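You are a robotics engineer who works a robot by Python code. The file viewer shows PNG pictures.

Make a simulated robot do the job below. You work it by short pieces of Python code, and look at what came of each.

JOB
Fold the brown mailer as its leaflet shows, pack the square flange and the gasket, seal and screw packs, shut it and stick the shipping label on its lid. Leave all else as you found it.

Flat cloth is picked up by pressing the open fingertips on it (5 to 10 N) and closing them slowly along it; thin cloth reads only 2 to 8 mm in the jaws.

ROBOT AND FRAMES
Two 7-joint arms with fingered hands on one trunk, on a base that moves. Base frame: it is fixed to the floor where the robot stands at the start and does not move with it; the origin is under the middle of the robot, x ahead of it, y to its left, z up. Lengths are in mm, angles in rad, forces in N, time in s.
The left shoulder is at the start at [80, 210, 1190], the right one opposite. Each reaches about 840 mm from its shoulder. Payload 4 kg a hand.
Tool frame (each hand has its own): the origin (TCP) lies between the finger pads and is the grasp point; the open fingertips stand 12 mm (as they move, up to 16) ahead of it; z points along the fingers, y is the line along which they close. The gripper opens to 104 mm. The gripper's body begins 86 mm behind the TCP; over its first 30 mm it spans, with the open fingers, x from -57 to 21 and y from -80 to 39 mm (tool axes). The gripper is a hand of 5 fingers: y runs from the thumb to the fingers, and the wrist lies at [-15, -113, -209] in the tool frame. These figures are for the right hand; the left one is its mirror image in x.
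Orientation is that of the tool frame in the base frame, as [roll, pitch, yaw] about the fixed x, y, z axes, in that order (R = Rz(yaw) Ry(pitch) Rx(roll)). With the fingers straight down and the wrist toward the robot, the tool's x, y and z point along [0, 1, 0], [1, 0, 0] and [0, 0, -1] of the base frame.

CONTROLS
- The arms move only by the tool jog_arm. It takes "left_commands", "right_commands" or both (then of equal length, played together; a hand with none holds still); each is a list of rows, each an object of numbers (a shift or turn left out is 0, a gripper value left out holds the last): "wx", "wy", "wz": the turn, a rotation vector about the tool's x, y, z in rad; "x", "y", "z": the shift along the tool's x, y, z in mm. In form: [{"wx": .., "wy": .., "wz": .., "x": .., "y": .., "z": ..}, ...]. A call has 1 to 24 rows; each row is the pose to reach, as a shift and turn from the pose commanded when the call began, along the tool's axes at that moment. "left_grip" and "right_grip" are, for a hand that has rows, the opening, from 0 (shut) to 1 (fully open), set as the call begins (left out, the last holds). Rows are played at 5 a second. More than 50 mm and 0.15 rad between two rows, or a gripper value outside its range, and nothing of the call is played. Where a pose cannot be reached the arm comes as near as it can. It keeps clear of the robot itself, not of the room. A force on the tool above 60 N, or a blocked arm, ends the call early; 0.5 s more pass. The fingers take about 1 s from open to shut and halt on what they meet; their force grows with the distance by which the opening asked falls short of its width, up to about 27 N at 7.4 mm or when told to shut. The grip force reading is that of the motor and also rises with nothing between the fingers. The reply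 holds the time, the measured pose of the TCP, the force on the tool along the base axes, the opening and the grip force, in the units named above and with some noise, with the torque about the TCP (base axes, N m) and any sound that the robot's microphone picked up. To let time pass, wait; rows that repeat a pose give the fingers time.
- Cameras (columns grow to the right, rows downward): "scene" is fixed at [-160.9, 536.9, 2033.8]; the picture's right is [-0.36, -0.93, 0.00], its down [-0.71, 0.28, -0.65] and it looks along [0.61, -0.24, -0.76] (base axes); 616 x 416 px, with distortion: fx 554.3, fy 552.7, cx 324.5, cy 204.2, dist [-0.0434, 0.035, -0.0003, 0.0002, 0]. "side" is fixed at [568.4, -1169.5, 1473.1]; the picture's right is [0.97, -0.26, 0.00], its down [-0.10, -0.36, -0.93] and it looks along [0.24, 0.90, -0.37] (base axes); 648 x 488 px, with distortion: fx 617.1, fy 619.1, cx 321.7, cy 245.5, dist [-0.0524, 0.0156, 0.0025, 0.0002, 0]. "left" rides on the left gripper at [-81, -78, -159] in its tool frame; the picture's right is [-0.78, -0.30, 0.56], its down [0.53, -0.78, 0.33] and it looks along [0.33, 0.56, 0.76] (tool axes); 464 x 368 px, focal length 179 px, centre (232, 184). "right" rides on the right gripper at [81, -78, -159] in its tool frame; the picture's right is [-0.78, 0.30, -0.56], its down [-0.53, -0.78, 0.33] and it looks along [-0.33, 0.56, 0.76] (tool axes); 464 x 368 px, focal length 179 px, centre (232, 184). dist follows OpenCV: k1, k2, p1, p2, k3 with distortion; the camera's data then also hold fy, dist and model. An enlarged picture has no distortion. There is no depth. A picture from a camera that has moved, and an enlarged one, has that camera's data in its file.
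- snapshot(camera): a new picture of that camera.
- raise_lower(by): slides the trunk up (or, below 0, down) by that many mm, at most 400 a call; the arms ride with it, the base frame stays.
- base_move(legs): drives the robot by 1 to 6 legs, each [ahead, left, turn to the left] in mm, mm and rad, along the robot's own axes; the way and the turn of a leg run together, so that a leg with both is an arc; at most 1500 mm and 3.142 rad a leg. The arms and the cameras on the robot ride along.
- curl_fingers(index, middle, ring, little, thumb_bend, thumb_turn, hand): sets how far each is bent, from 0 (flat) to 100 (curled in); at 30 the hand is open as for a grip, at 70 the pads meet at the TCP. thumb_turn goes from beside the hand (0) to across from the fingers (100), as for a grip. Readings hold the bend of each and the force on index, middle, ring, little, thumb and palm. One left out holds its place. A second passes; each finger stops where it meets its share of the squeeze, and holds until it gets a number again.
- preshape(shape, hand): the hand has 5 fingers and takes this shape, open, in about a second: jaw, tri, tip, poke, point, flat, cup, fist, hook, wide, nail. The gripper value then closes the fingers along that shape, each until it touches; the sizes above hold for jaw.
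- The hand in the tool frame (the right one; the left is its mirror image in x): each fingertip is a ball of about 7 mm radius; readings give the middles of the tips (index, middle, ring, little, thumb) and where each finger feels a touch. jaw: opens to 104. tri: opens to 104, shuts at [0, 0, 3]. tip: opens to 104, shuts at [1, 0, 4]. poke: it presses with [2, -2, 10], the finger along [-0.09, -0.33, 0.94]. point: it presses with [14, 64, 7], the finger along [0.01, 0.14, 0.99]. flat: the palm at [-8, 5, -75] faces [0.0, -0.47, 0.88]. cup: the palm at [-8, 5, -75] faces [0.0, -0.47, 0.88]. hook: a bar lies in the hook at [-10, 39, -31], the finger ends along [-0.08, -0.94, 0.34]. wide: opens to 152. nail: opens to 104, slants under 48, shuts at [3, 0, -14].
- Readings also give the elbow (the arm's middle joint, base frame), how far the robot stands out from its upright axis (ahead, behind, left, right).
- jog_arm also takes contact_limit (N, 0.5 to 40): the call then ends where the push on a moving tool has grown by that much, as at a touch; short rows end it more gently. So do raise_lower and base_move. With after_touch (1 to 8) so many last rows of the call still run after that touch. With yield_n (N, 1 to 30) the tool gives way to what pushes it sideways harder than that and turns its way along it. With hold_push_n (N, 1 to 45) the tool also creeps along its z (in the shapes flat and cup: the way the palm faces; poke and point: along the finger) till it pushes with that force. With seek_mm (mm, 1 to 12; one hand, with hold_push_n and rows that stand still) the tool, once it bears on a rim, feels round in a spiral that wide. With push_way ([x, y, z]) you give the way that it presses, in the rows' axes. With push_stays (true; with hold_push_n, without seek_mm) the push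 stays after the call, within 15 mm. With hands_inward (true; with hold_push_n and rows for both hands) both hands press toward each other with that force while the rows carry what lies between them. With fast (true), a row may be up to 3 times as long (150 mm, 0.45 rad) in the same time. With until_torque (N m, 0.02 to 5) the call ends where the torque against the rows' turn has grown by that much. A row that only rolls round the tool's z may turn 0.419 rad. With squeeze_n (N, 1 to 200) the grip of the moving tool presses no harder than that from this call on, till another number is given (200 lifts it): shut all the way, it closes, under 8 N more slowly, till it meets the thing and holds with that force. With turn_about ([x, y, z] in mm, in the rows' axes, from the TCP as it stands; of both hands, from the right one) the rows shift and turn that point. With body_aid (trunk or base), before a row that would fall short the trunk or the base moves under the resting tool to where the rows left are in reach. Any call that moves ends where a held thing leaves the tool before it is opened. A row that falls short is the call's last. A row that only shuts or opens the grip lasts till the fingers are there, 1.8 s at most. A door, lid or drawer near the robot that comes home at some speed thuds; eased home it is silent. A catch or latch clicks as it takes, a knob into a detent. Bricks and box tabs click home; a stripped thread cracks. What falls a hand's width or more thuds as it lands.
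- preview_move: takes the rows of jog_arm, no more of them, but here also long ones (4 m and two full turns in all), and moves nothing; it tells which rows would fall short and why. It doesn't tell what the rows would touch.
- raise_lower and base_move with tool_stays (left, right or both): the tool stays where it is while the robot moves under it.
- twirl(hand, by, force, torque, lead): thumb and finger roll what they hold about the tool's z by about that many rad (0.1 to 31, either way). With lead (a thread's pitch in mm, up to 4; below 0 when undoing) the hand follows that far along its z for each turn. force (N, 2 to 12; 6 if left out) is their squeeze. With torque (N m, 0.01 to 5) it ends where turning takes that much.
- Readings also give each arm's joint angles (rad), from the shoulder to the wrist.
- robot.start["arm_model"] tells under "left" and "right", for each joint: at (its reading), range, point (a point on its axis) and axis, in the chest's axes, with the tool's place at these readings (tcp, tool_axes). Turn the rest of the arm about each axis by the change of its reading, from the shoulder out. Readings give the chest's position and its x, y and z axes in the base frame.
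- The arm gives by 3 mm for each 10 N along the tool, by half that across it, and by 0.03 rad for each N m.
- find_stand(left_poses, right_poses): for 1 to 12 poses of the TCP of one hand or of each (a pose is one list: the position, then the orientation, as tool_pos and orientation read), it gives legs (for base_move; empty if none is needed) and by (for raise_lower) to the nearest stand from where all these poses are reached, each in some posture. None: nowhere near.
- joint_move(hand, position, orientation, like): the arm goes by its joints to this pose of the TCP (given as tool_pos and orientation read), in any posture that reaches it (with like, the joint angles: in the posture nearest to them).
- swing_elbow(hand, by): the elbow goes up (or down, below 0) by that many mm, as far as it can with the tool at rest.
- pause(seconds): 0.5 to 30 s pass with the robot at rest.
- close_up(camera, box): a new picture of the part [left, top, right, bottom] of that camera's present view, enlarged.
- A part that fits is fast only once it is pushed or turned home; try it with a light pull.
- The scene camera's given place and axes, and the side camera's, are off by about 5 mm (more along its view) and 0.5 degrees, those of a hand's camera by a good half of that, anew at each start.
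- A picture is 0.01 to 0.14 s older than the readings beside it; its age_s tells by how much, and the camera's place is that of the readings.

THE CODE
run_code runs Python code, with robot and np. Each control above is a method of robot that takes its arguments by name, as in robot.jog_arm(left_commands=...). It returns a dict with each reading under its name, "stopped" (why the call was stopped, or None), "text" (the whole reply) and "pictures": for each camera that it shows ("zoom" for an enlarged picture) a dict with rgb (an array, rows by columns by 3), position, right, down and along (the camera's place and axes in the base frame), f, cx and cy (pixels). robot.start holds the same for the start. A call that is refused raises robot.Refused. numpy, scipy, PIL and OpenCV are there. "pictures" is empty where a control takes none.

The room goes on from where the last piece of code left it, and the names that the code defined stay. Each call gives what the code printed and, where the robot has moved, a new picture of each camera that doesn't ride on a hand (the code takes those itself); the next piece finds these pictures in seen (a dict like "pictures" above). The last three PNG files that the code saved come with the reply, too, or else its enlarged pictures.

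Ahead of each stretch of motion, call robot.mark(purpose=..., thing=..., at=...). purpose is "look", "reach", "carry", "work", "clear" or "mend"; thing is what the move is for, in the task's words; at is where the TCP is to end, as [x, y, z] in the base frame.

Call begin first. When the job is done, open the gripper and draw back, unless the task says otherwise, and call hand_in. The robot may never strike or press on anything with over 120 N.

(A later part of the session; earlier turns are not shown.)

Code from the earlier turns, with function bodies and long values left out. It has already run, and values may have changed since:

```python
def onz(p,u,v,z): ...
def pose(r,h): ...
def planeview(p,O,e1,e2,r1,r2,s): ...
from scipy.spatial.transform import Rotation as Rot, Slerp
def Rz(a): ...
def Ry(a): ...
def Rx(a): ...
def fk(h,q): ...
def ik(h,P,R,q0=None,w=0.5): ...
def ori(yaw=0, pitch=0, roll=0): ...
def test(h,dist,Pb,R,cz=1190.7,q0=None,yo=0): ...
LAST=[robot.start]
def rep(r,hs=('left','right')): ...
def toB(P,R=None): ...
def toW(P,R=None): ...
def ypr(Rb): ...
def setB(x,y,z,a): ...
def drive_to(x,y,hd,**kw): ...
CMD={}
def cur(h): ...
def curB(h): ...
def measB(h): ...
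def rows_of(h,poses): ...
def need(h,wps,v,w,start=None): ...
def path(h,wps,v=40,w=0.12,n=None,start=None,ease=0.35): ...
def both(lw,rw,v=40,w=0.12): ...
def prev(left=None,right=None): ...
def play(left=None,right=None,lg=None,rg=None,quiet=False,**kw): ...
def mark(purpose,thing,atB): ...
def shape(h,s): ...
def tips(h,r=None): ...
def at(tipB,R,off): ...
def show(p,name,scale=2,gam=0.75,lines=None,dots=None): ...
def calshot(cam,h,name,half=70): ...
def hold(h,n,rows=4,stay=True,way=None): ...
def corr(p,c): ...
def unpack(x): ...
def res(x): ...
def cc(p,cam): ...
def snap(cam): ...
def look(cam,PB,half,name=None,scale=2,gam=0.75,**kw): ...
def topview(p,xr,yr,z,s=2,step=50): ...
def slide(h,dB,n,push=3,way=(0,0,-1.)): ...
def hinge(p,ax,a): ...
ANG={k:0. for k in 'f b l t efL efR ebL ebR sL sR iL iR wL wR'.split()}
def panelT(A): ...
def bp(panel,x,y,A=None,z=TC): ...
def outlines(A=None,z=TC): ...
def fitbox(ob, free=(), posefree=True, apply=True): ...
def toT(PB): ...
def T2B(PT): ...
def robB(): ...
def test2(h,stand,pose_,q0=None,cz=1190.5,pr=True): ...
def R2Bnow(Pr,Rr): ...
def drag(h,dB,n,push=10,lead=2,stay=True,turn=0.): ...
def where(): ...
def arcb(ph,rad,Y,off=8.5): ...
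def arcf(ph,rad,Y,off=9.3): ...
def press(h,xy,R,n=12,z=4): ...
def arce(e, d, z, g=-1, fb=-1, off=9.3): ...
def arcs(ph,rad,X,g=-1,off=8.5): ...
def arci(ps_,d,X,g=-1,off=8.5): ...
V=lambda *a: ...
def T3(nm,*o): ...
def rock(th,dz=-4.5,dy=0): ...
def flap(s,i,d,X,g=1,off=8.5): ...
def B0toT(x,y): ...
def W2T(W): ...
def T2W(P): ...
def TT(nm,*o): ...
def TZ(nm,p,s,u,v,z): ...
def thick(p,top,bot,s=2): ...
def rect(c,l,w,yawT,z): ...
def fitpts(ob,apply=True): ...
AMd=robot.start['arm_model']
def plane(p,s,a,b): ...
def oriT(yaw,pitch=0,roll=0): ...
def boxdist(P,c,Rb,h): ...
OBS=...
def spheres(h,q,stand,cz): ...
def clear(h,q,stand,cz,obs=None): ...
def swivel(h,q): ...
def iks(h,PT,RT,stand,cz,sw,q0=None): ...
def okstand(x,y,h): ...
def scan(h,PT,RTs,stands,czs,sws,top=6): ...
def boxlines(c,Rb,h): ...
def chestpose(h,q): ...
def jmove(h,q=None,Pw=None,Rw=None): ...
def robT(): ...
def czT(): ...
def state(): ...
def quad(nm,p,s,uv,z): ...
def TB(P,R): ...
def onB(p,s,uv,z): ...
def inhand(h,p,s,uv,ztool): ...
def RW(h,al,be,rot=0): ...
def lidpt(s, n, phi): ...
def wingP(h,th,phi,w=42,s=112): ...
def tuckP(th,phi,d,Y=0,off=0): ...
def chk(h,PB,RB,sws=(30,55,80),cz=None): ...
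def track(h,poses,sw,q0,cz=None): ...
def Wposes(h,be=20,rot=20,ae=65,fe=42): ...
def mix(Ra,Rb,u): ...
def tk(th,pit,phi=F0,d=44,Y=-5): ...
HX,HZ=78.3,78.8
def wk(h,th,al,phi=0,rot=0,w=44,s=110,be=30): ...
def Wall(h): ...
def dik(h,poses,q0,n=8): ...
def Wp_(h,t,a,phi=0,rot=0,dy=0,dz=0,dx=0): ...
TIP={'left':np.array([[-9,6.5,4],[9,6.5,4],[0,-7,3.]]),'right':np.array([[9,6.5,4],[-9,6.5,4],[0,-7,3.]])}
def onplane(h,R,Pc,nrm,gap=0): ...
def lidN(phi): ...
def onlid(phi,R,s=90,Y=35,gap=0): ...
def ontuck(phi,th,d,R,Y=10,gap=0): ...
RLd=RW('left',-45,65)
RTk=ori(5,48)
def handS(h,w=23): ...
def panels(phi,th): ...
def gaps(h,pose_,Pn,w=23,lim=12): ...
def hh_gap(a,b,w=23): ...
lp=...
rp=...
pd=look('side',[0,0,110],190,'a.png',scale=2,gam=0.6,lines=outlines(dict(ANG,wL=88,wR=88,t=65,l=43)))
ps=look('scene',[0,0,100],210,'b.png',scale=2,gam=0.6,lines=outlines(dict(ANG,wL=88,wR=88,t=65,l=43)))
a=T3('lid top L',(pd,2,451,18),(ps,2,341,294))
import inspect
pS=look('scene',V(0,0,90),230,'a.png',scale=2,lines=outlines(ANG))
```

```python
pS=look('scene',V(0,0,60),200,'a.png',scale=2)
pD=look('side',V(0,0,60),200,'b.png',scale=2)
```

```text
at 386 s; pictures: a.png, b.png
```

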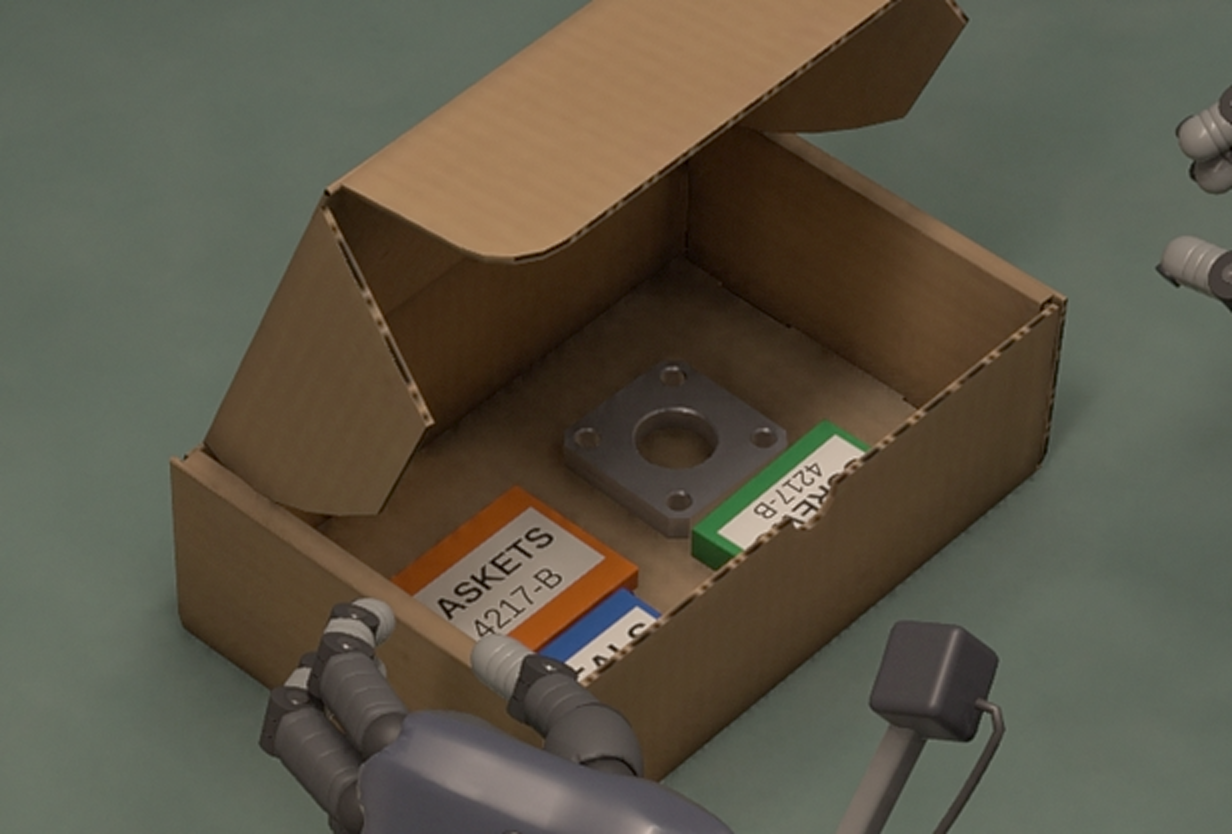

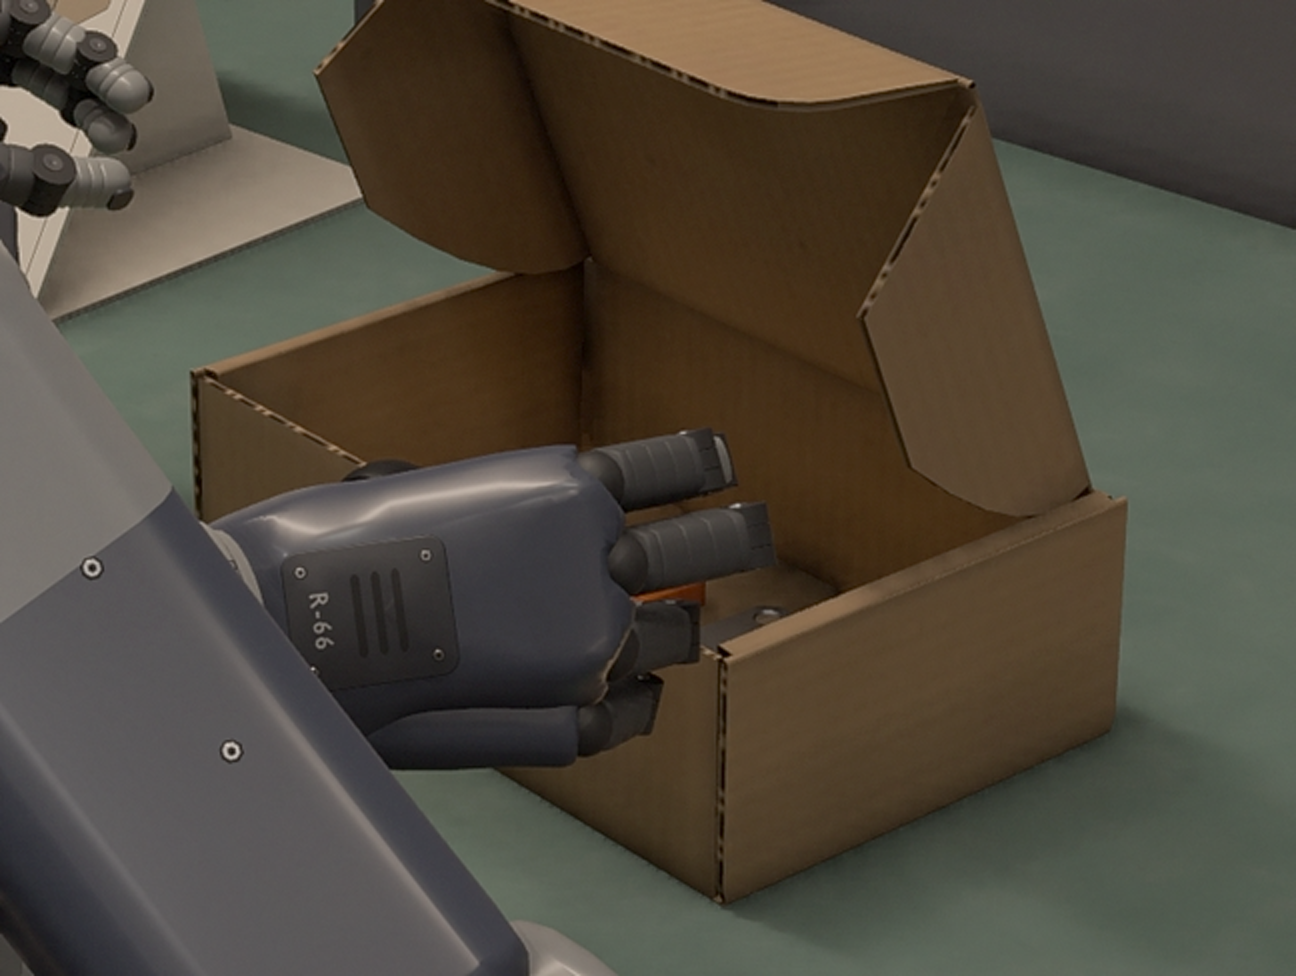

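```python
ob=[(pS,2,(80,126.3,80),170,459),(pS,2,(80,126.3,1),181,622),(pS,2,(-80,-126.3,80),1068,299),(pS,2,(-80,-126.3,1),1045,462),
    (pD,2,(-80,126.3,80),190,371),(pD,2,(-80,-126.3,80),726,657),(pD,2,(-80,-126.3,1),723,903),(pD,2,(80,-126.3,80),1127,498),(pD,2,(80,-126.3,1),1115,728)]
fitpts(ob,apply=False)
fitpts(ob[:4],apply=False)
fitpts(ob[4:],apply=False)
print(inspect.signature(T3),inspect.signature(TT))
print(TIP)
```

```text
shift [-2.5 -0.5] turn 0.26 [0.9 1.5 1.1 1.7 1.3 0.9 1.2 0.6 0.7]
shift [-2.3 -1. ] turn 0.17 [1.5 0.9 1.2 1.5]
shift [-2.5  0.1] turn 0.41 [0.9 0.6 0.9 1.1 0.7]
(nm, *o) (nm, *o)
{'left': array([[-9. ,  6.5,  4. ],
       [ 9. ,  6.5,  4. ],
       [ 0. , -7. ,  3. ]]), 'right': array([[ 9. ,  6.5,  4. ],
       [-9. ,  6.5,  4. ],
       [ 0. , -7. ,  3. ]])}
at 386 s; pictures: none, as the robot has not moved
```

```python
fitpts(ob,apply=True)
ANG.update(l=22,t=60,wL=83,wR=83,f=90)
pS=look('scene',V(0,0,140),210,'a.png',scale=2,lines=outlines(ANG))
pD=look('side',V(0,0,140),210,'b.png',scale=2,lines=outlines(ANG))
for h in ('left','right'):
    P,R=measB(h);print(h,P.round(1),np.round(ypr(R),1))
print(robB())
```

```text
shift [-2.5 -0.5] turn 0.26 [0.9 1.5 1.1 1.7 1.3 0.9 1.2 0.6 0.7]
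left [-77.6 175.6 142.6] [ 49.8  13.2 -69.1]
right [-123.4 -134.1  140.7] [-61.8  17.4  70.1]
(array([-551.82,   -0.47]), np.float64(0.19326348326360132))
at 386 s; pictures: a.png, b.png
```

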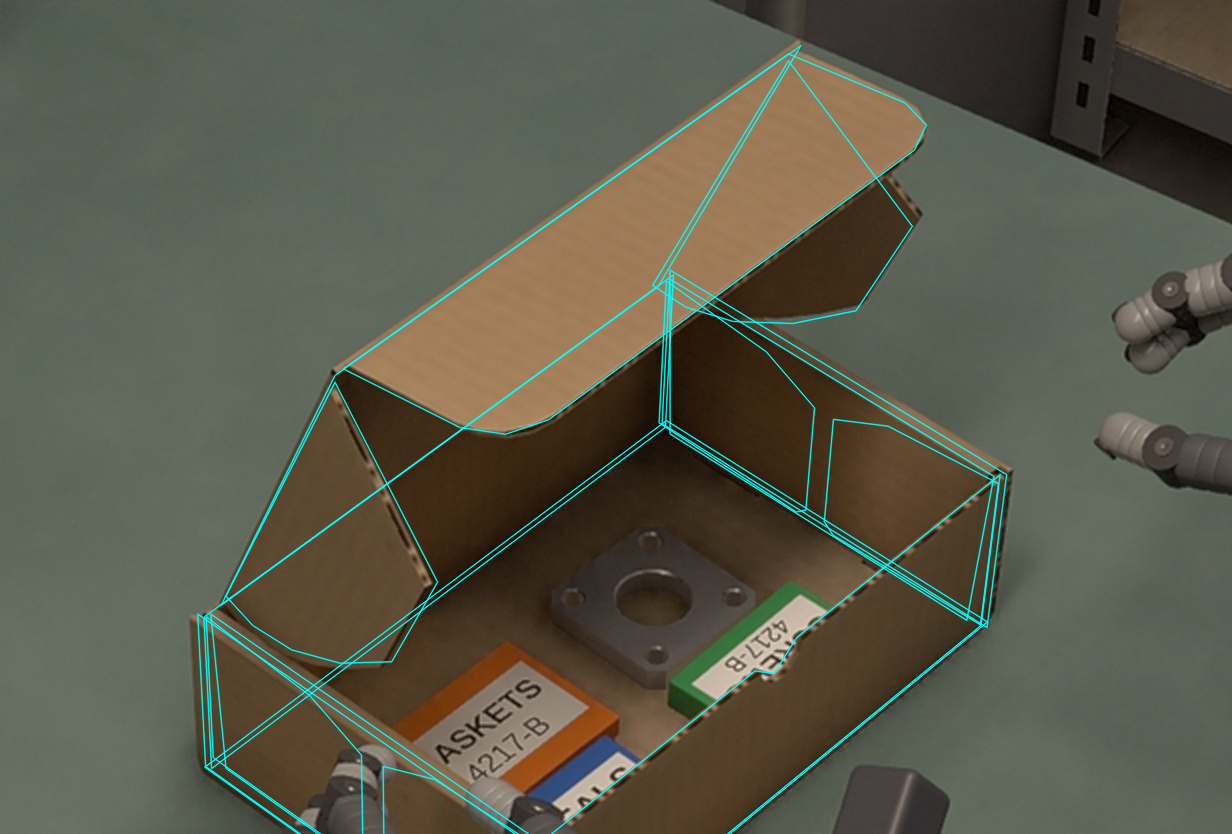

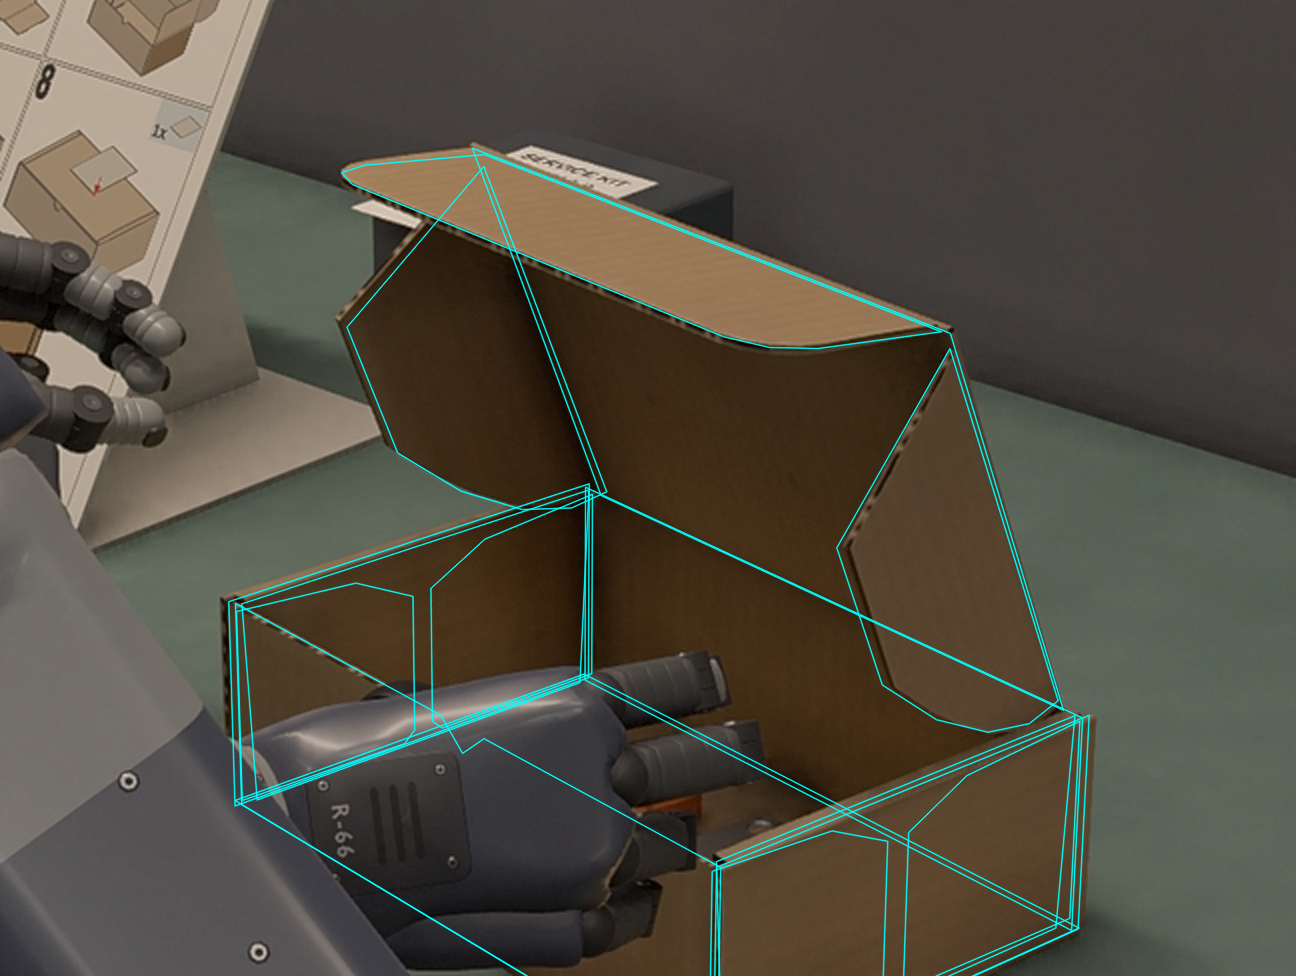

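```python
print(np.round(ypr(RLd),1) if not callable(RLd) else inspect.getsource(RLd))
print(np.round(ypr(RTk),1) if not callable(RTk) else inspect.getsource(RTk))
print(OBS.keys())
```

```text
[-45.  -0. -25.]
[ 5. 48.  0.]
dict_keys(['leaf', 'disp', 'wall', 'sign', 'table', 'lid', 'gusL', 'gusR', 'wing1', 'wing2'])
at 386 s; pictures: none, as the robot has not moved
```

```python
for h in ('left','right'): CMD[h]=CMD[h]
RL=RW('left',-50,60)
Pn=panels(22,60)
for m in (1,-1):
    c,Rb,hh=Pn['wing%d'%m];Pn['wing%d'%m]=(c+V(0,m*5,0),Rb,V(34,7,55))
l0=curB('left');r0=curB('right')
lE=onlid(22,RL,125,35,gap=8);print('lE',lE[0].round(1),gaps('left',lE,Pn,w=0,lim=25))
print('angle',np.degrees(Rot.from_matrix(l0[1].T@RL).magnitude()))
def pl(h,wps,**k):
    return path(h,wps,**k)
lw=[(V(-35,195,195),mix(l0[1],RL,0.25)),(V(30,175,235),mix(l0[1],RL,0.6)),(V(62,105,228),mix(l0[1],RL,0.92)),(lE[0]+V(8,12,6),RL),lE]
lp=path('left',lw,v=45,w=0.13)
print(len(lp))
for p in lp: print(p[0].round(0),gaps('left',p,Pn,w=10,lim=25))
q=dik('left',lp,LAST[0]['left_joint angles']);print(q[[0,len(q)//2,-1]].round(2))
print(np.array(AMd['left']['range']).round(2).T)
for pit in (25,35,45,55):
    R=ori(5,pit,0);p=ontuck(22,60,50,R,10,gap=8);print(pit,p[0].round(1),gaps('right',p,Pn,w=0,lim=25),'hh %.0f'%hh_gap(lE,p,0))
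```

```text
lE [ 52.2  32.9 203. ] {'lid': (7, 8), 'tuck': (17, 9)}
angle 101.64054732552891
17
[-71. 180. 153.] {}
[-62. 186. 165.] {}
[-53. 191. 177.] {}
[-42. 194. 189.] {}
[-30. 195. 199.] {}
[-17. 193. 210.] {}
[ -2. 190. 220.] {}
[ 12. 185. 229.] {}
[ 24. 179. 234.] {}
[ 34. 172. 235.] {}
[ 44. 161. 234.] {}
[ 52. 148. 233.] {}
[ 59. 131. 231.] {'wing1': (23, 8)}
[ 62. 113. 229.] {'lid': (22, 8), 'wing1': (23, 8)}
[ 62.  88. 224.] {'lid': (20, 8), 'tuck': (25, 8)}
[ 61.  55. 213.] {'lid': (16, 8), 'tuck': (23, 9)}
[ 52.  33. 203.] {'lid': (4, 8), 'tuck': (15, 9)}
[[ 1.48  1.02 -2.32  2.08 -0.88 -0.87  2.91 76.29]
 [ 1.12  1.54 -1.73  1.52 -0.69  0.45  2.95 95.51]
 [ 0.34  1.58 -1.7   0.74 -0.71  1.15  2.64 97.15]]
[[-1.87 -1.15 -2.57  0.03 -2.86 -2.01 -3.  ]
 [ 1.87  2.16  2.57  2.57  2.86  2.01  3.  ]]
25 [-22.8  10.3 251.2] {'tuck': (7, 8)} hh 60
35 [-23.3  10.3 251.9] {'tuck': (7, 8)} hh 61
45 [-24.3  10.2 252.5] {'tuck': (7, 8)} hh 63
55 [-25.5  10.1 252.9] {'tuck': (4, 9)} hh 66
at 386 s; pictures: none, as the robot has not moved
```

```python
seq=[(22,60,50,25,125),(32,72,50,33,125),(42,88,50,43,125),(50,95,48,51,125),(55,102,46,57,125),(57,112,46,60,125),(63,112,38,60,125),(70,106,32,60,125)]
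LS=[];RS=[]
for phi,th,d,pit,s in seq:
    a=onlid(phi,RL,s,35);b=ontuck(phi,th,d,ori(5,pit,0),10);LS.append(a);RS.append(b);Pn=panels(phi,th)
    print(phi,th,'tip',tuckP(th,phi,71).round(0)[[0,2]],'L',a[0].round(0),gaps('left',a,Pn,0,15),'R',b[0].round(0),gaps('right',b,Pn,0,15),'hh %.0f'%hh_gap(a,b,0))
LE=[onlid(p,RL,125,35) for p in (80,90)];print([e[0].round(0) for e in LE])
q=dik('left',lp+LS+LE,LAST[0]['left_joint angles']);print(q[[0,4,8,12,16,18,20,22,24,26]].round(2))
rE=ontuck(22,60,50,ori(5,25,0),10,gap=8)
rw=[(V(-120,-95,200),mix(r0[1],rE[1],0.35)),(V(-85,-35,258),mix(r0[1],rE[1],0.8)),(rE[0]+V(-14,-8,10),rE[1]),rE]
rp=path('right',rw,n=17)
Pn=panels(22,60)
for p in rp: print(p[0].round(0),gaps('right',p,Pn,w=10,lim=25))
q=dik('right',rp+RS,LAST[0]['right_joint angles']);print(q[[0,4,8,12,16,18,20,22,24]].round(2))
prev(left=lp,right=rp)
```

```text
22 60 tip [-50. 232.] L [ 45.  33. 200.] {'lid': (-1, 8), 'tuck': (10, 9)} R [-24.  10. 243.] {'tuck': (-1, 8)} hh 53
32 72 tip [-73. 193.] L [ 25.  33. 192.] {'lid': (-1, 8), 'tuck': (13, 9)} R [-53.  10. 212.] {'tuck': (-1, 8)} hh 56
42 88 tip [-80. 148.] L [  6.  32. 180.] {'lid': (-1, 8)} R [-74.  11. 169.] {'tuck': (-1, 4)} hh 54
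50 95 tip [-81. 120.] L [ -7.  33. 169.] {'lid': (-1, 8)} R [-81.  12. 143.] {'tuck': (-1, 4)} hh 51
55 102 tip [-76. 102.] L [-15.  33. 161.] {'lid': (-1, 8)} R [-81.  12. 126.] {'tuck': (-1, 4)} hh 48
57 112 tip [-65.  94.] L [-18.  33. 157.] {'lid': (-1, 8)} R [-76.  13. 116.] {'tuck': (-1, 4)} hh 43
63 112 tip [-66.  78.] L [-28.  33. 147.] {'lid': (-1, 8)} R [-79.  13. 109.] {'tuck': (-1, 4), 'box': (15, 8)} hh 37
70 106 tip [-72.  61.] L [-38.  34. 134.] {'lid': (-1, 4)} R [-85.  13.  97.] {'lid': (13, 5), 'tuck': (-1, 4), 'box': (5, 8)} hh 34
[array([-49.,  35., 116.]), array([-54.,  36.,  95.])]
[[ 1.48  1.02 -2.32  2.08 -0.88 -0.87  2.91 76.29]
 [ 1.37  1.44 -2.04  1.96 -0.69 -0.3   3.01 99.09]
 [ 1.12  1.54 -1.73  1.52 -0.69  0.45  2.95 95.51]
 [ 0.69  1.58 -1.66  0.98 -0.67  1.01  2.71 94.59]
 [ 0.34  1.58 -1.7   0.74 -0.71  1.15  2.64 97.15]
 [ 0.43  1.58 -1.72  0.93 -0.73  1.06  2.69 97.94]
 [ 0.52  1.55 -1.76  1.11 -0.76  0.95  2.73 98.72]
 [ 0.54  1.54 -1.78  1.17 -0.77  0.91  2.74 98.92]
 [ 0.59  1.5  -1.81  1.25 -0.8   0.85  2.74 99.18]
 [ 0.61  1.43 -1.86  1.28 -0.84  0.78  2.7  98.73]]
[-123. -129.  148.] {}
[-123. -124.  157.] {}
[-122. -118.  167.] {}
[-122. -111.  178.] {}
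[-121. -104.  189.] {}
[-120.  -96.  199.] {}
[-118.  -87.  210.] {}
[-115.  -79.  222.] {}
[-110.  -69.  233.] {}
[-104.  -60.  244.] {}
[-97. -50. 252.] {}
[-89. -40. 257.] {}
[-80. -29. 259.] {'tuck': (24, 4)}
[-66. -18. 260.] {'tuck': (20, 4)}
[-51.  -7. 261.] {'tuck': (15, 8)}
[-37.   2. 261.] {'tuck': (13, 8)}
[-23.  10. 251.] {'tuck': (5, 8)}
[[ 1.18  0.75 -2.49  2.08 -1.05 -1.6   2.76 49.57]
 [ 1.07  0.8  -2.29  2.26 -0.85 -1.57  2.3  51.38]
 [ 0.74  0.83 -1.78  2.34 -0.43 -1.64  1.7  52.  ]
 [ 0.41  1.05 -1.37  2.18  0.02 -1.74  1.35 58.62]
 [ 0.26  1.18 -1.29  1.88  0.2  -1.61  1.17 62.69]
 [ 0.33  1.05 -1.53  1.99 -0.12 -1.6   1.33 63.25]
 [ 0.4   0.88 -2.02  1.87 -0.75 -1.6   1.71 65.93]
 [ 0.37  0.84 -2.14  1.68 -0.95 -1.64  1.89 69.47]
 [ 0.36  0.8  -2.17  1.64 -0.98 -1.66  1.93 68.59]]
preview: every row is in reach
left fingertips at the last pose, as now bent (base frame): [[962.0, 81.0, 1003.0], [969.0, 95.0, 994.0], [963.0, 145.0, 1037.0], [968.0, 158.0, 1037.0], [930.0, 105.0, 999.0]]
right fingertips at the last pose, as now bent (base frame): [[904.0, 60.0, 1058.0], [913.0, 44.0, 1057.0], [878.0, 5.0, 1101.0], [881.0, -6.0, 1106.0], [877.0, 34.0, 1042.0]]
at 386 s; pictures: scene, side
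```

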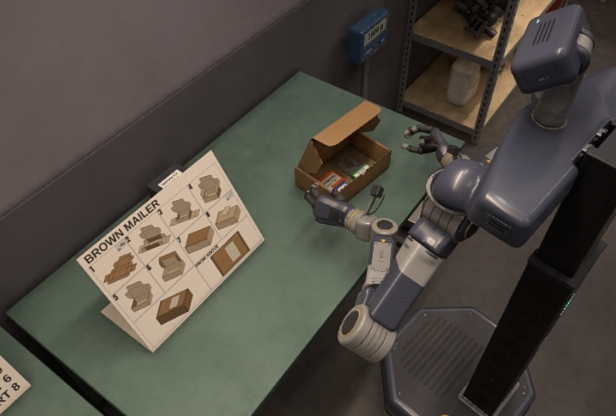

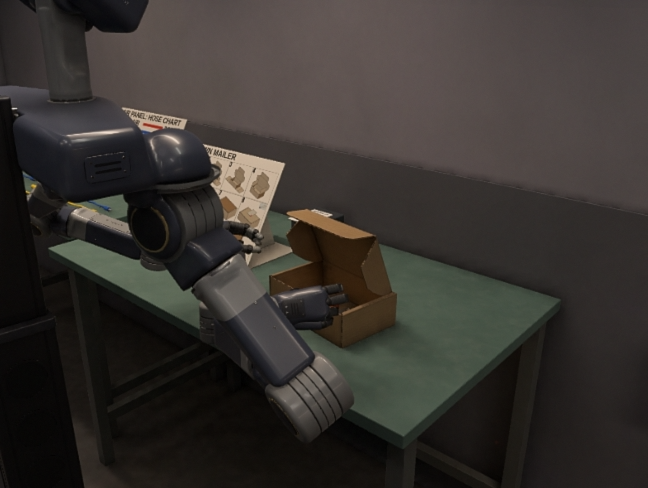

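```python
st=robT()
ql=dik('left',lp,LAST[0]['left_joint angles']);qr=dik('right',rp,LAST[0]['right_joint angles'])
ob_={k:v for k,v in OBS.items() if k not in('lid','wing1','wing2')}
ok=True
for h,Q in (('left',ql),('right',qr)):
    for i in (0,4,8,12,16):
        c={k:v for k,v in clear(h,Q[i,:7],st,czT(),ob_).items() if v<50}
        if c: print(h,i,c)
        if any(v<20 for v in c.values()): ok=False
if ok:
    mark('reach','lid of the mailer',lE[0])
    r=play(left=lp,right=rp,lg=0,rg=0,contact_limit=None) if False else play(left=lp,right=rp,lg=0,rg=0)
    state()
    for h in ('left','right'): print(h,measB(h)[0].round(1));tips(h)
    pS=look('scene',V(0,0,160),210,'a.png',scale=2,lines=outlines(ANG))
    pD=look('side',V(0,0,160),210,'b.png',scale=2)
```

```text
t 390.7 stopped: None
  left B [ 53.4  34.8 202.5] ypr [-49.8  -0.3 -30.1] F [ 0.6 -0.2 -0.1] w 0.3 gf 27.5 ff [0.0, 0.0, 0.1, 0.0, 0.1, 0.0]
  right B [-23.1   9.6 253.2] ypr [ 5.2 24.9  0.2] F [ 0.  -0.2  0.6] w 0.0 gf 27.3 ff [0.1, 0.0, 0.1, 0.0, 0.1, 0.0]
stand [-308.   445.6   -8.2] cz 396
  left T [295.9 392.6 202.5] yprT [-58.2  -0.3 -30.1] sw 113 {'lid/wrist': 51, 'lid/hand': -20, 'lid/l7': -2, 'wing1/hand': 10, 'wing2/hand': -3}
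  right T [216.6 378.8 253.2] yprT [-3.2 24.9  0.2] sw 60 {}
left [ 53.4  34.8 202.5]
right [-23.1   9.6 253.2]
at 391 s; pictures: scene, side, a.png, b.png
```

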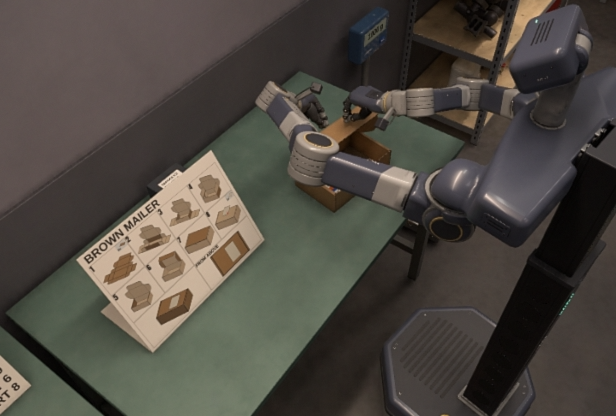

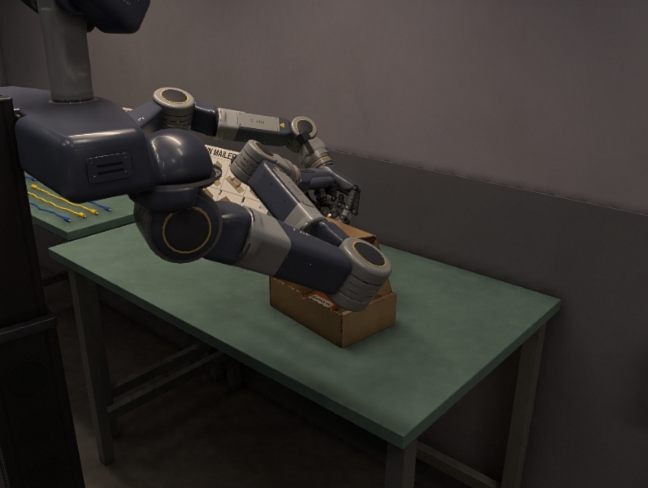

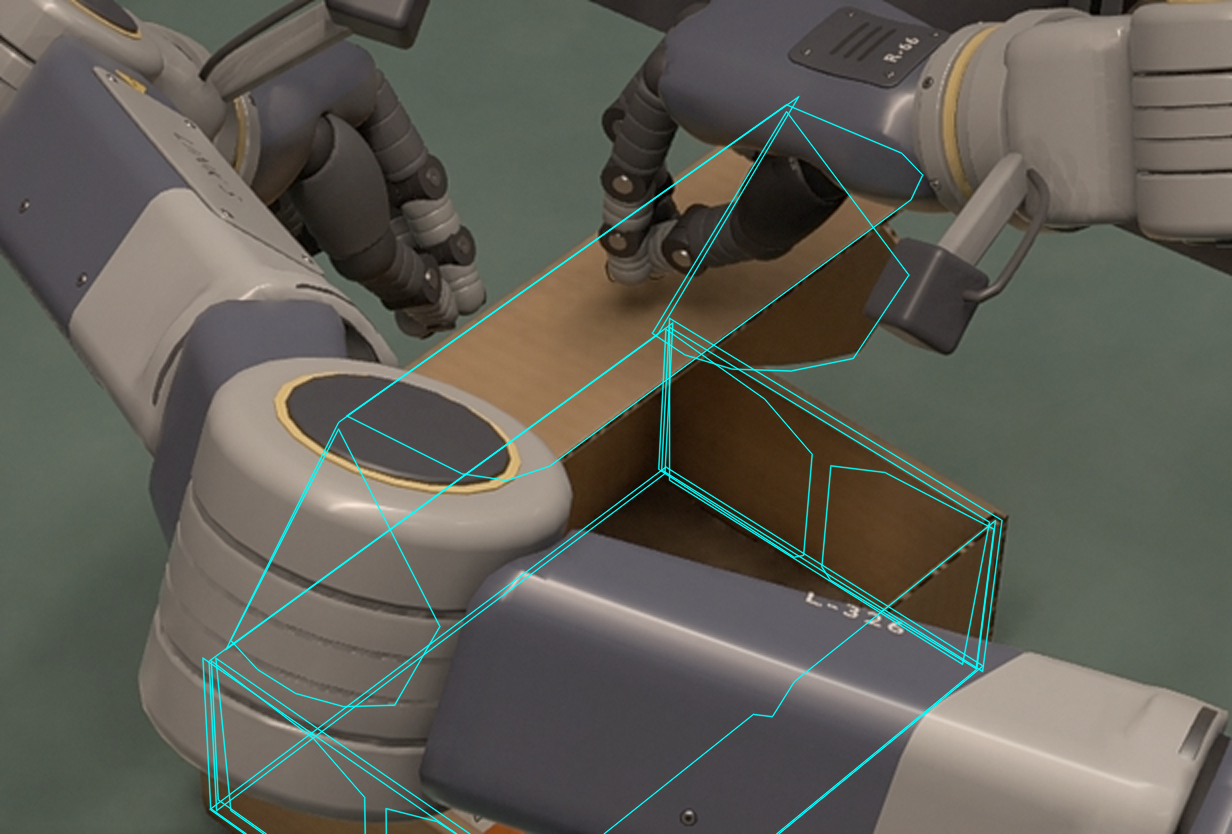

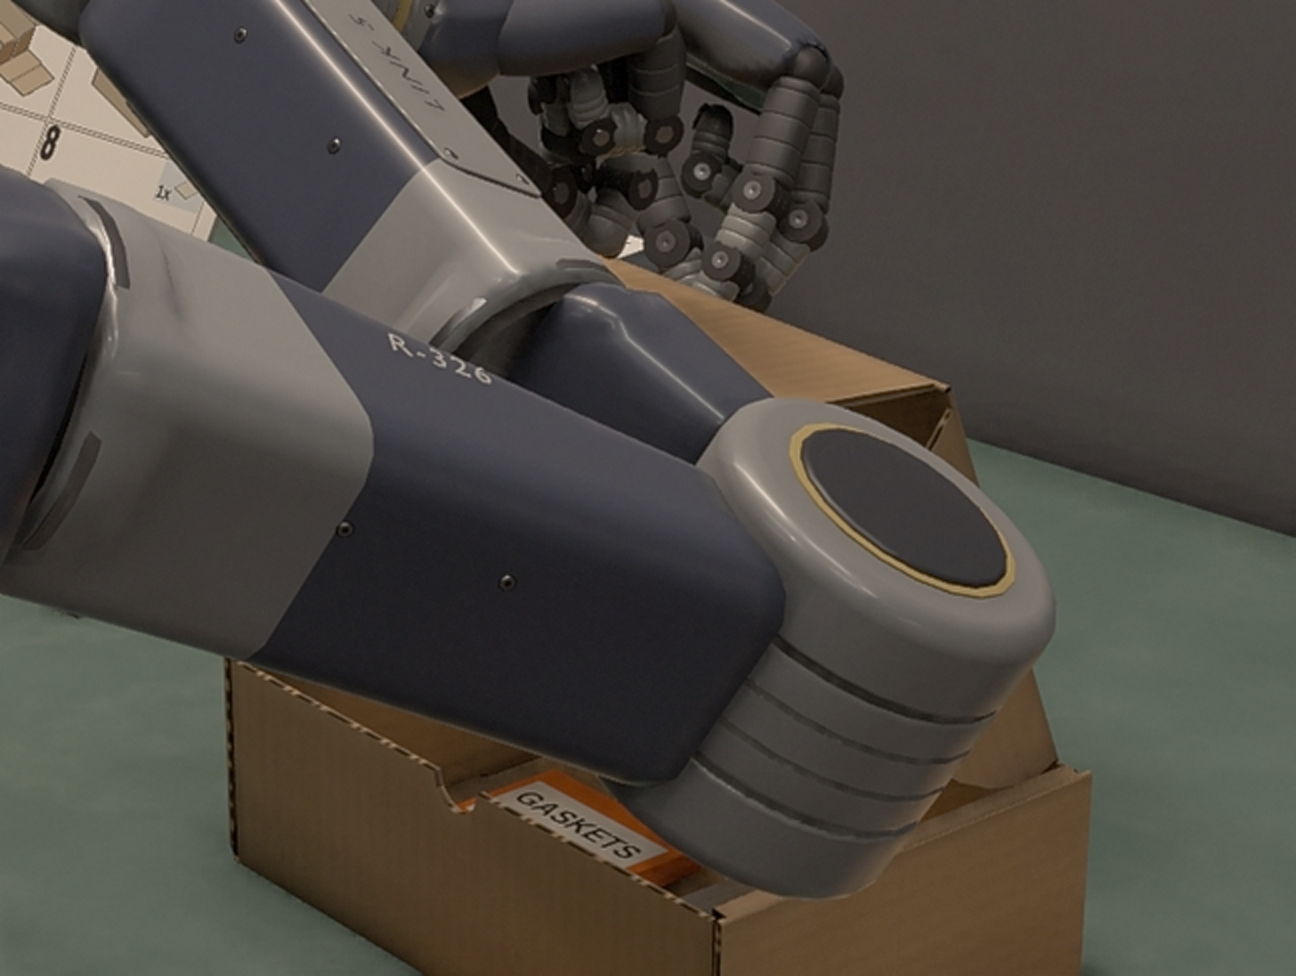

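```python
def stroke(keys,n):
    K=np.array(keys,float);u=np.linspace(0,len(K)-1,n+1)[1:];L=[];R_=[]
    for x in u:
        k=[np.interp(x,np.arange(len(K)),K[:,j]) for j in range(K.shape[1])]
        phi,th,d,pit,s=k
        L.append(onlid(phi,RL,s,35));R_.append(ontuck(phi,th,d,ori(5,pit,0),10))
    return L,R_
L_,R_=stroke([(22,60,50,25,125),(32,73,50,33,125),(42,88,50,43,125)],11)
L_=[onlid(22,RL,125,35,gap=2)]+L_;R_=[ontuck(22,60,50,ori(5,25,0),10,gap=0)]+R_
mark('work','lid of the mailer',L_[-1][0])
r=play(left=L_,right=R_,contact_limit=14)
ANG.update(l=42,t=88,wL=87,wR=87)
pS=look('scene',V(0,0,120),210,'a.png',scale=2,lines=outlines(ANG))
pD=look('side',V(0,0,120),210,'b.png',scale=2,lines=outlines(ANG))
pl_=snap('left');pr_=snap('right')
from PIL import Image
im=np.hstack([pl_['rgb'],pr_['rgb']]);Image.fromarray((255*(im/255.)**0.75).astype('uint8')).resize((im.shape[1]*3//2,im.shape[0]*3//2),Image.LANCZOS).save('c.png')
```

```text
t 395.1 stopped: None
  left B [  9.2  37.4 182.6] ypr [-49.4   0.2 -30. ] F [ 6.4 -0.5  5. ] w 0.3 gf 4.7 ff [0.1, 0.1, 0.0, 0.1, 0.0, 0.1]
  right B [-76.2  10.5 171.8] ypr [ 4.9 43.2  0.3] F [-1.8  0.7  2.9] w 0.0 gf 26.7 ff [0.0, 0.0, 0.1, 0.1, 0.1, 0.0]
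at 395 s; pictures: scene, side, a.png, b.png, c.png
```

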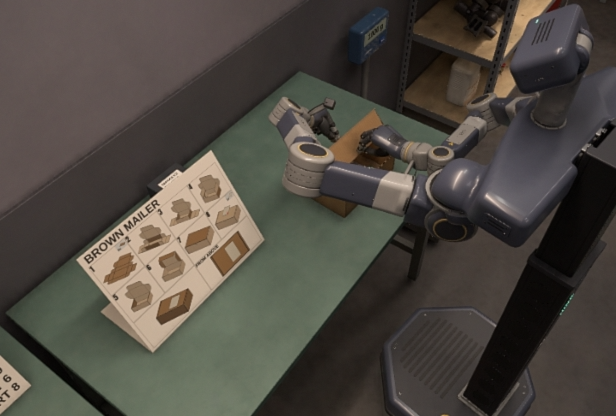

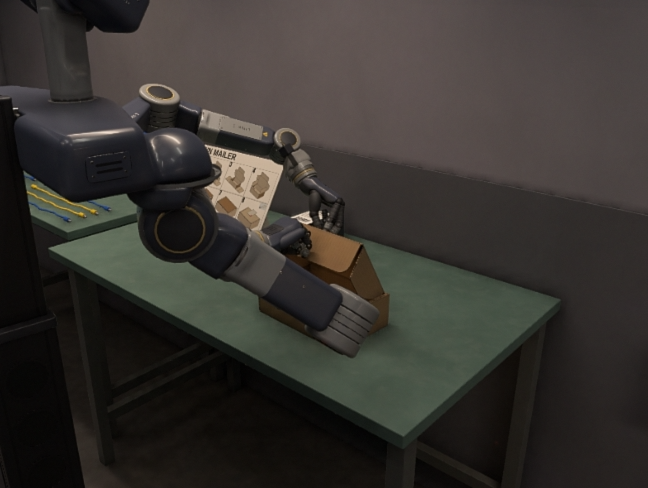

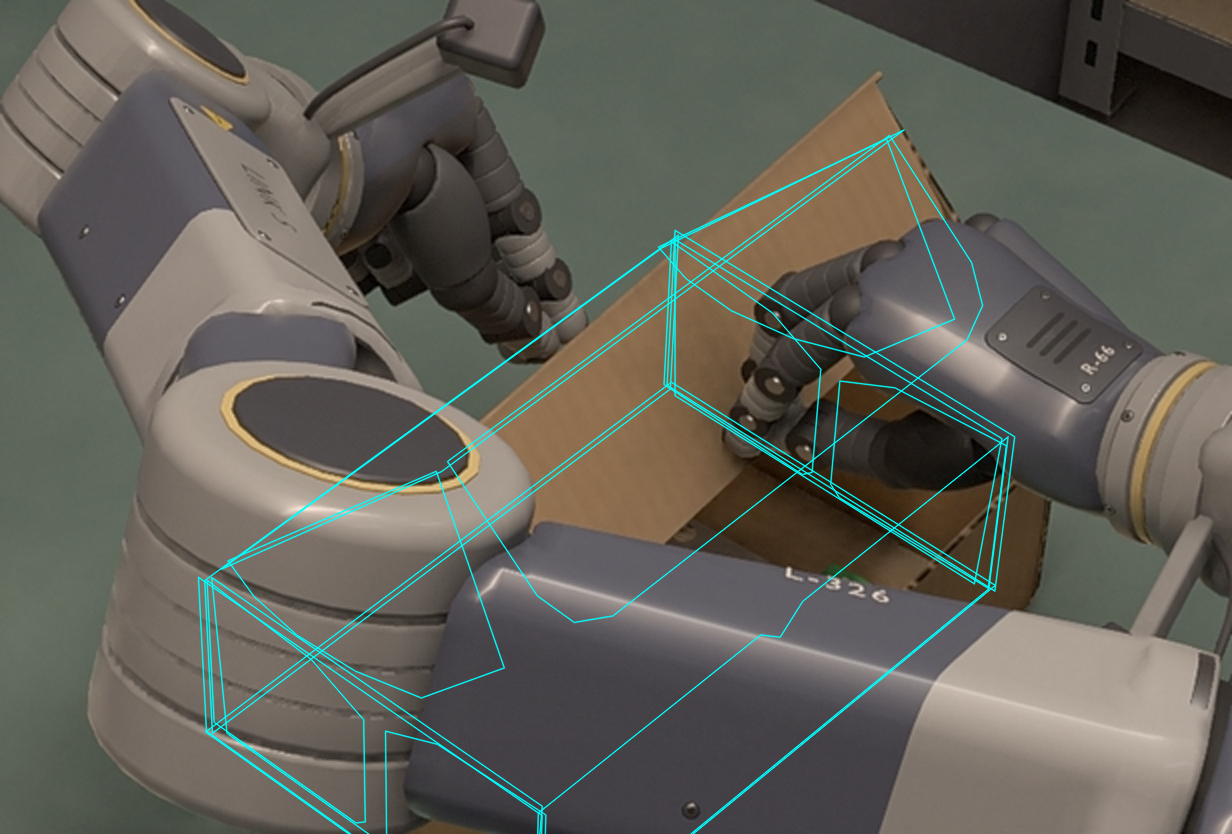

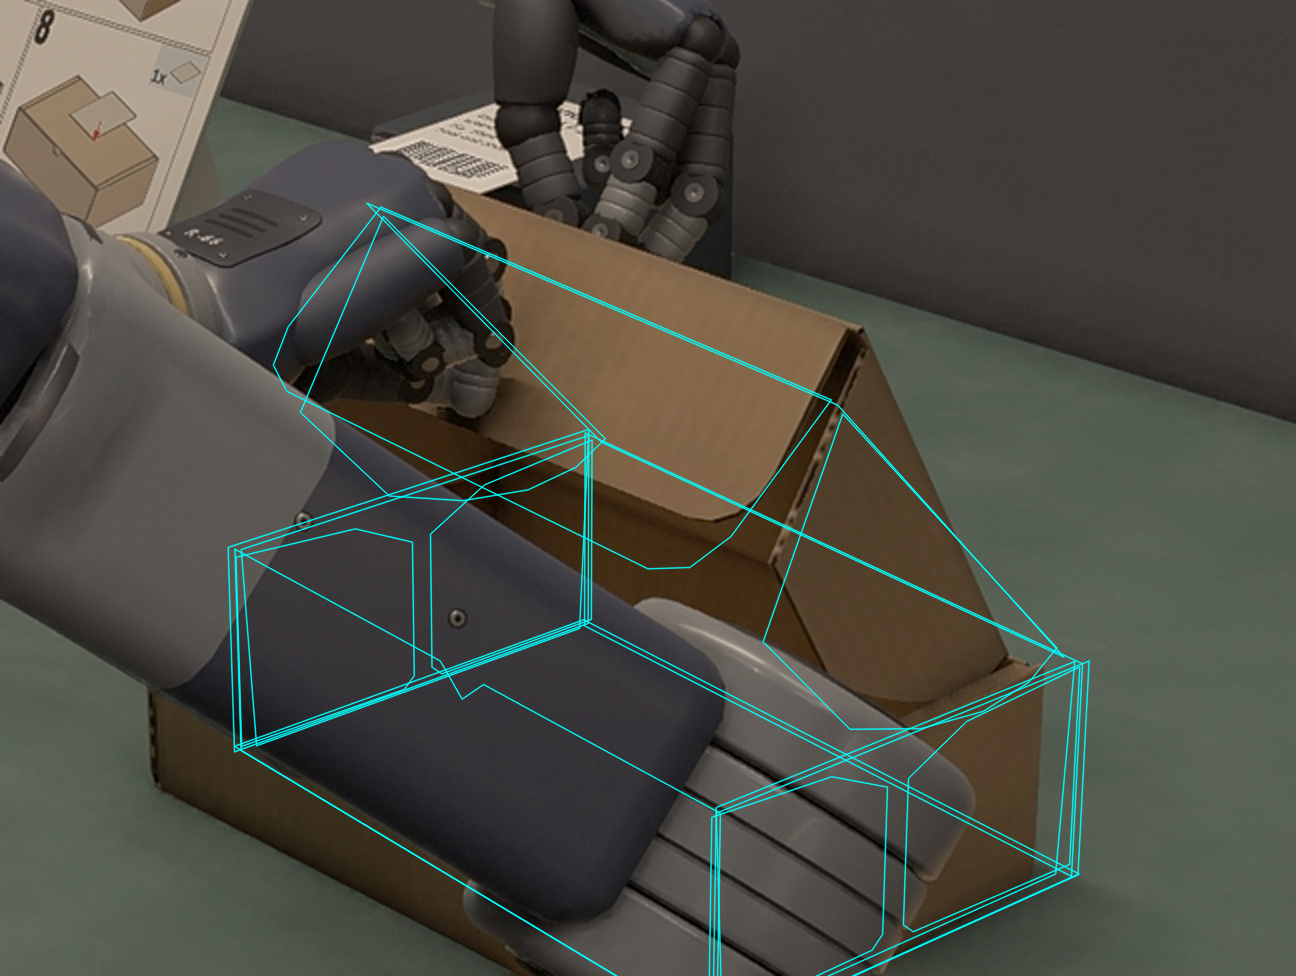

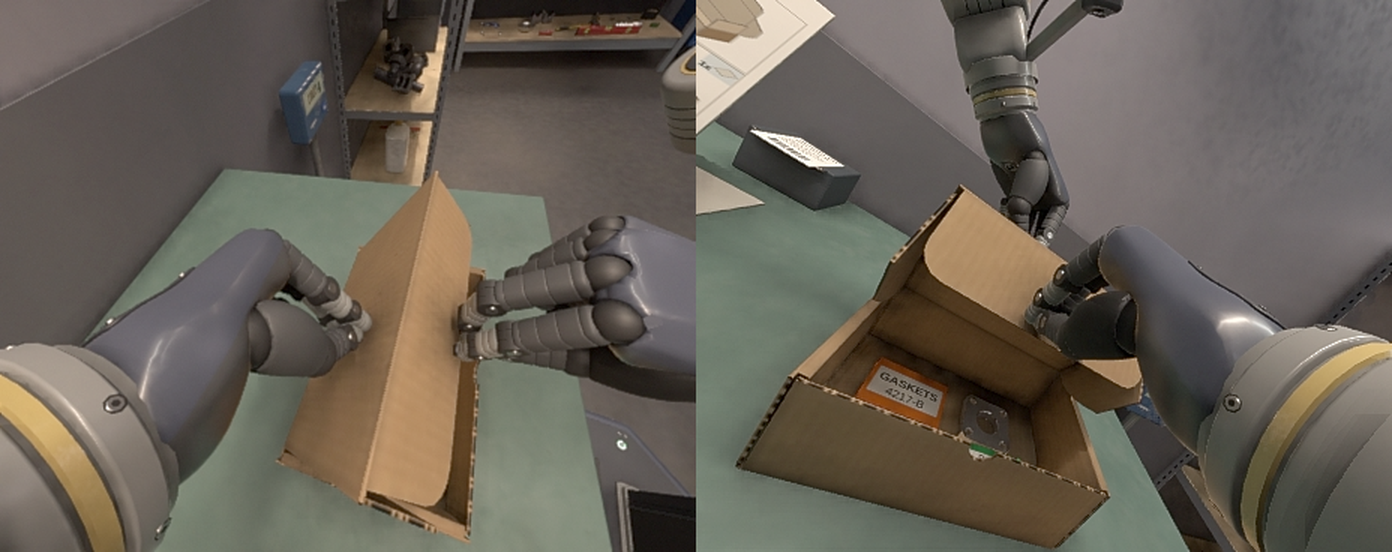

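```python
pR=look('right',V(-30,0,100),230,'a.png',scale=2)
pL=look('left',V(-30,60,110),150,'b.png',scale=2)
pD=look('side',V(30,-120,100),70,'c.png',scale=1)
```

```text
at 395 s; pictures: a.png, b.png, c.png
```

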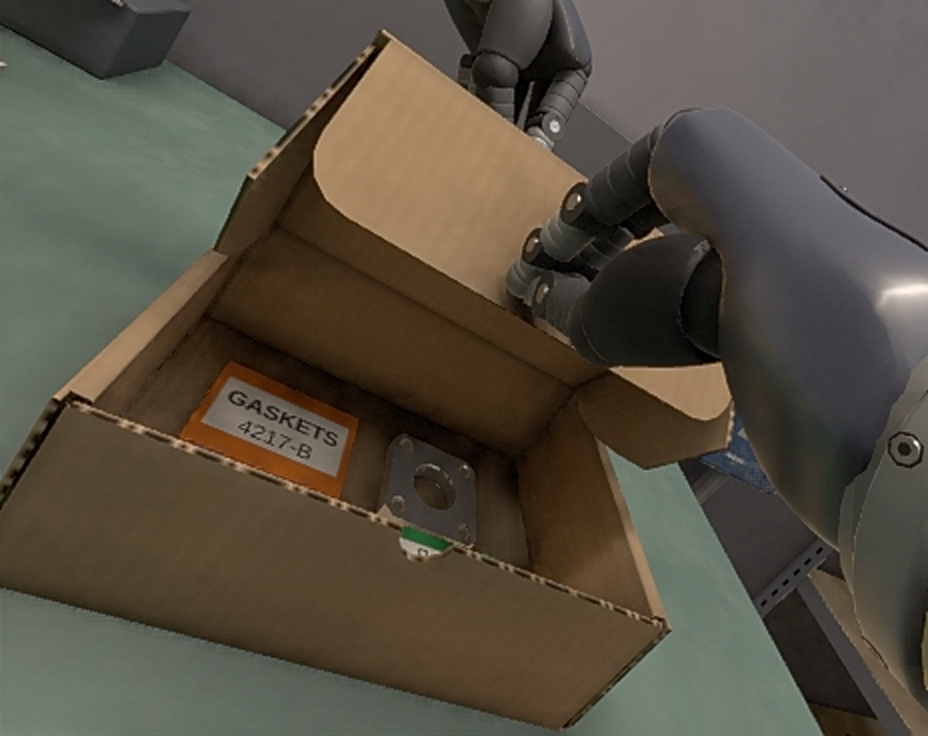

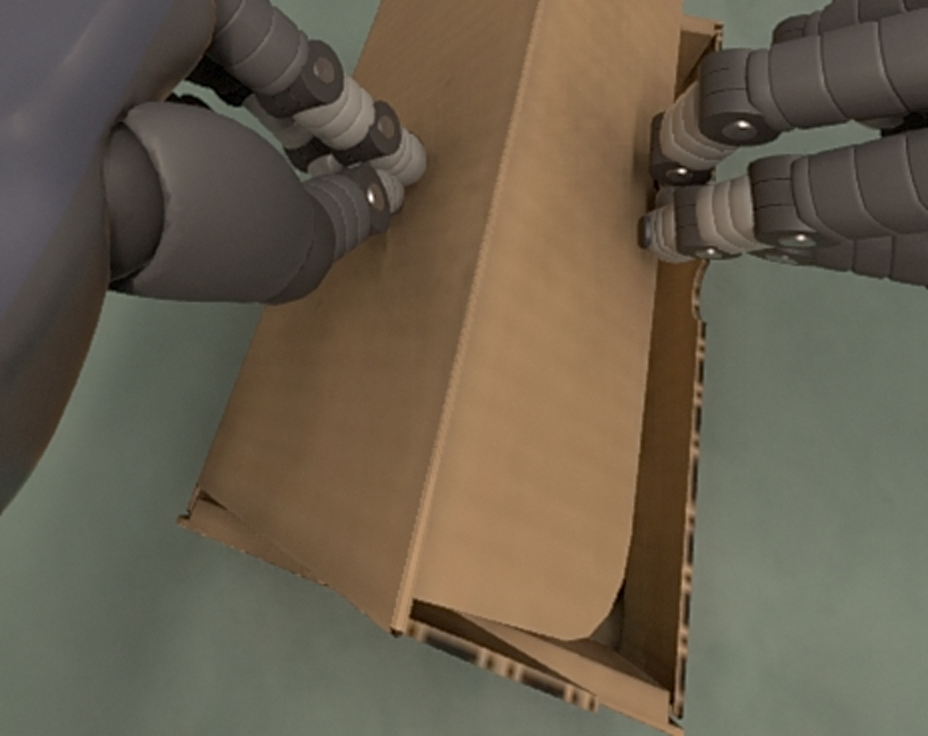

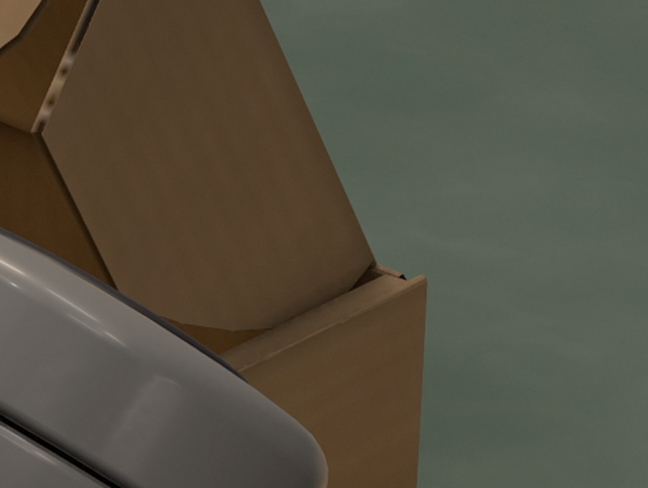

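```python
pR0=pR
def zoomat(cam,p,u,v,half_px,name,scale=2,s=2):
    # direction through pixel of picture p -> point 200mm away
    d=np.array(p['along'])+np.array(p['right'])*(u/s-p['cx'])/p['f']+np.array(p['down'])*(v/s-p['cy'])/p['f']
    Pw=np.array(p['position'])+d*250
    return look(cam,toB(Pw),half_px,name,scale=scale)
a=zoomat('right',pR0,220,255,50,'a.png')
b=zoomat('right',pR0,600,420,40,'b.png')
pD=look('side',V(-30,0,90),230,'c.png',scale=2)
```

```text
at 395 s; pictures: a.png, b.png, c.png
```

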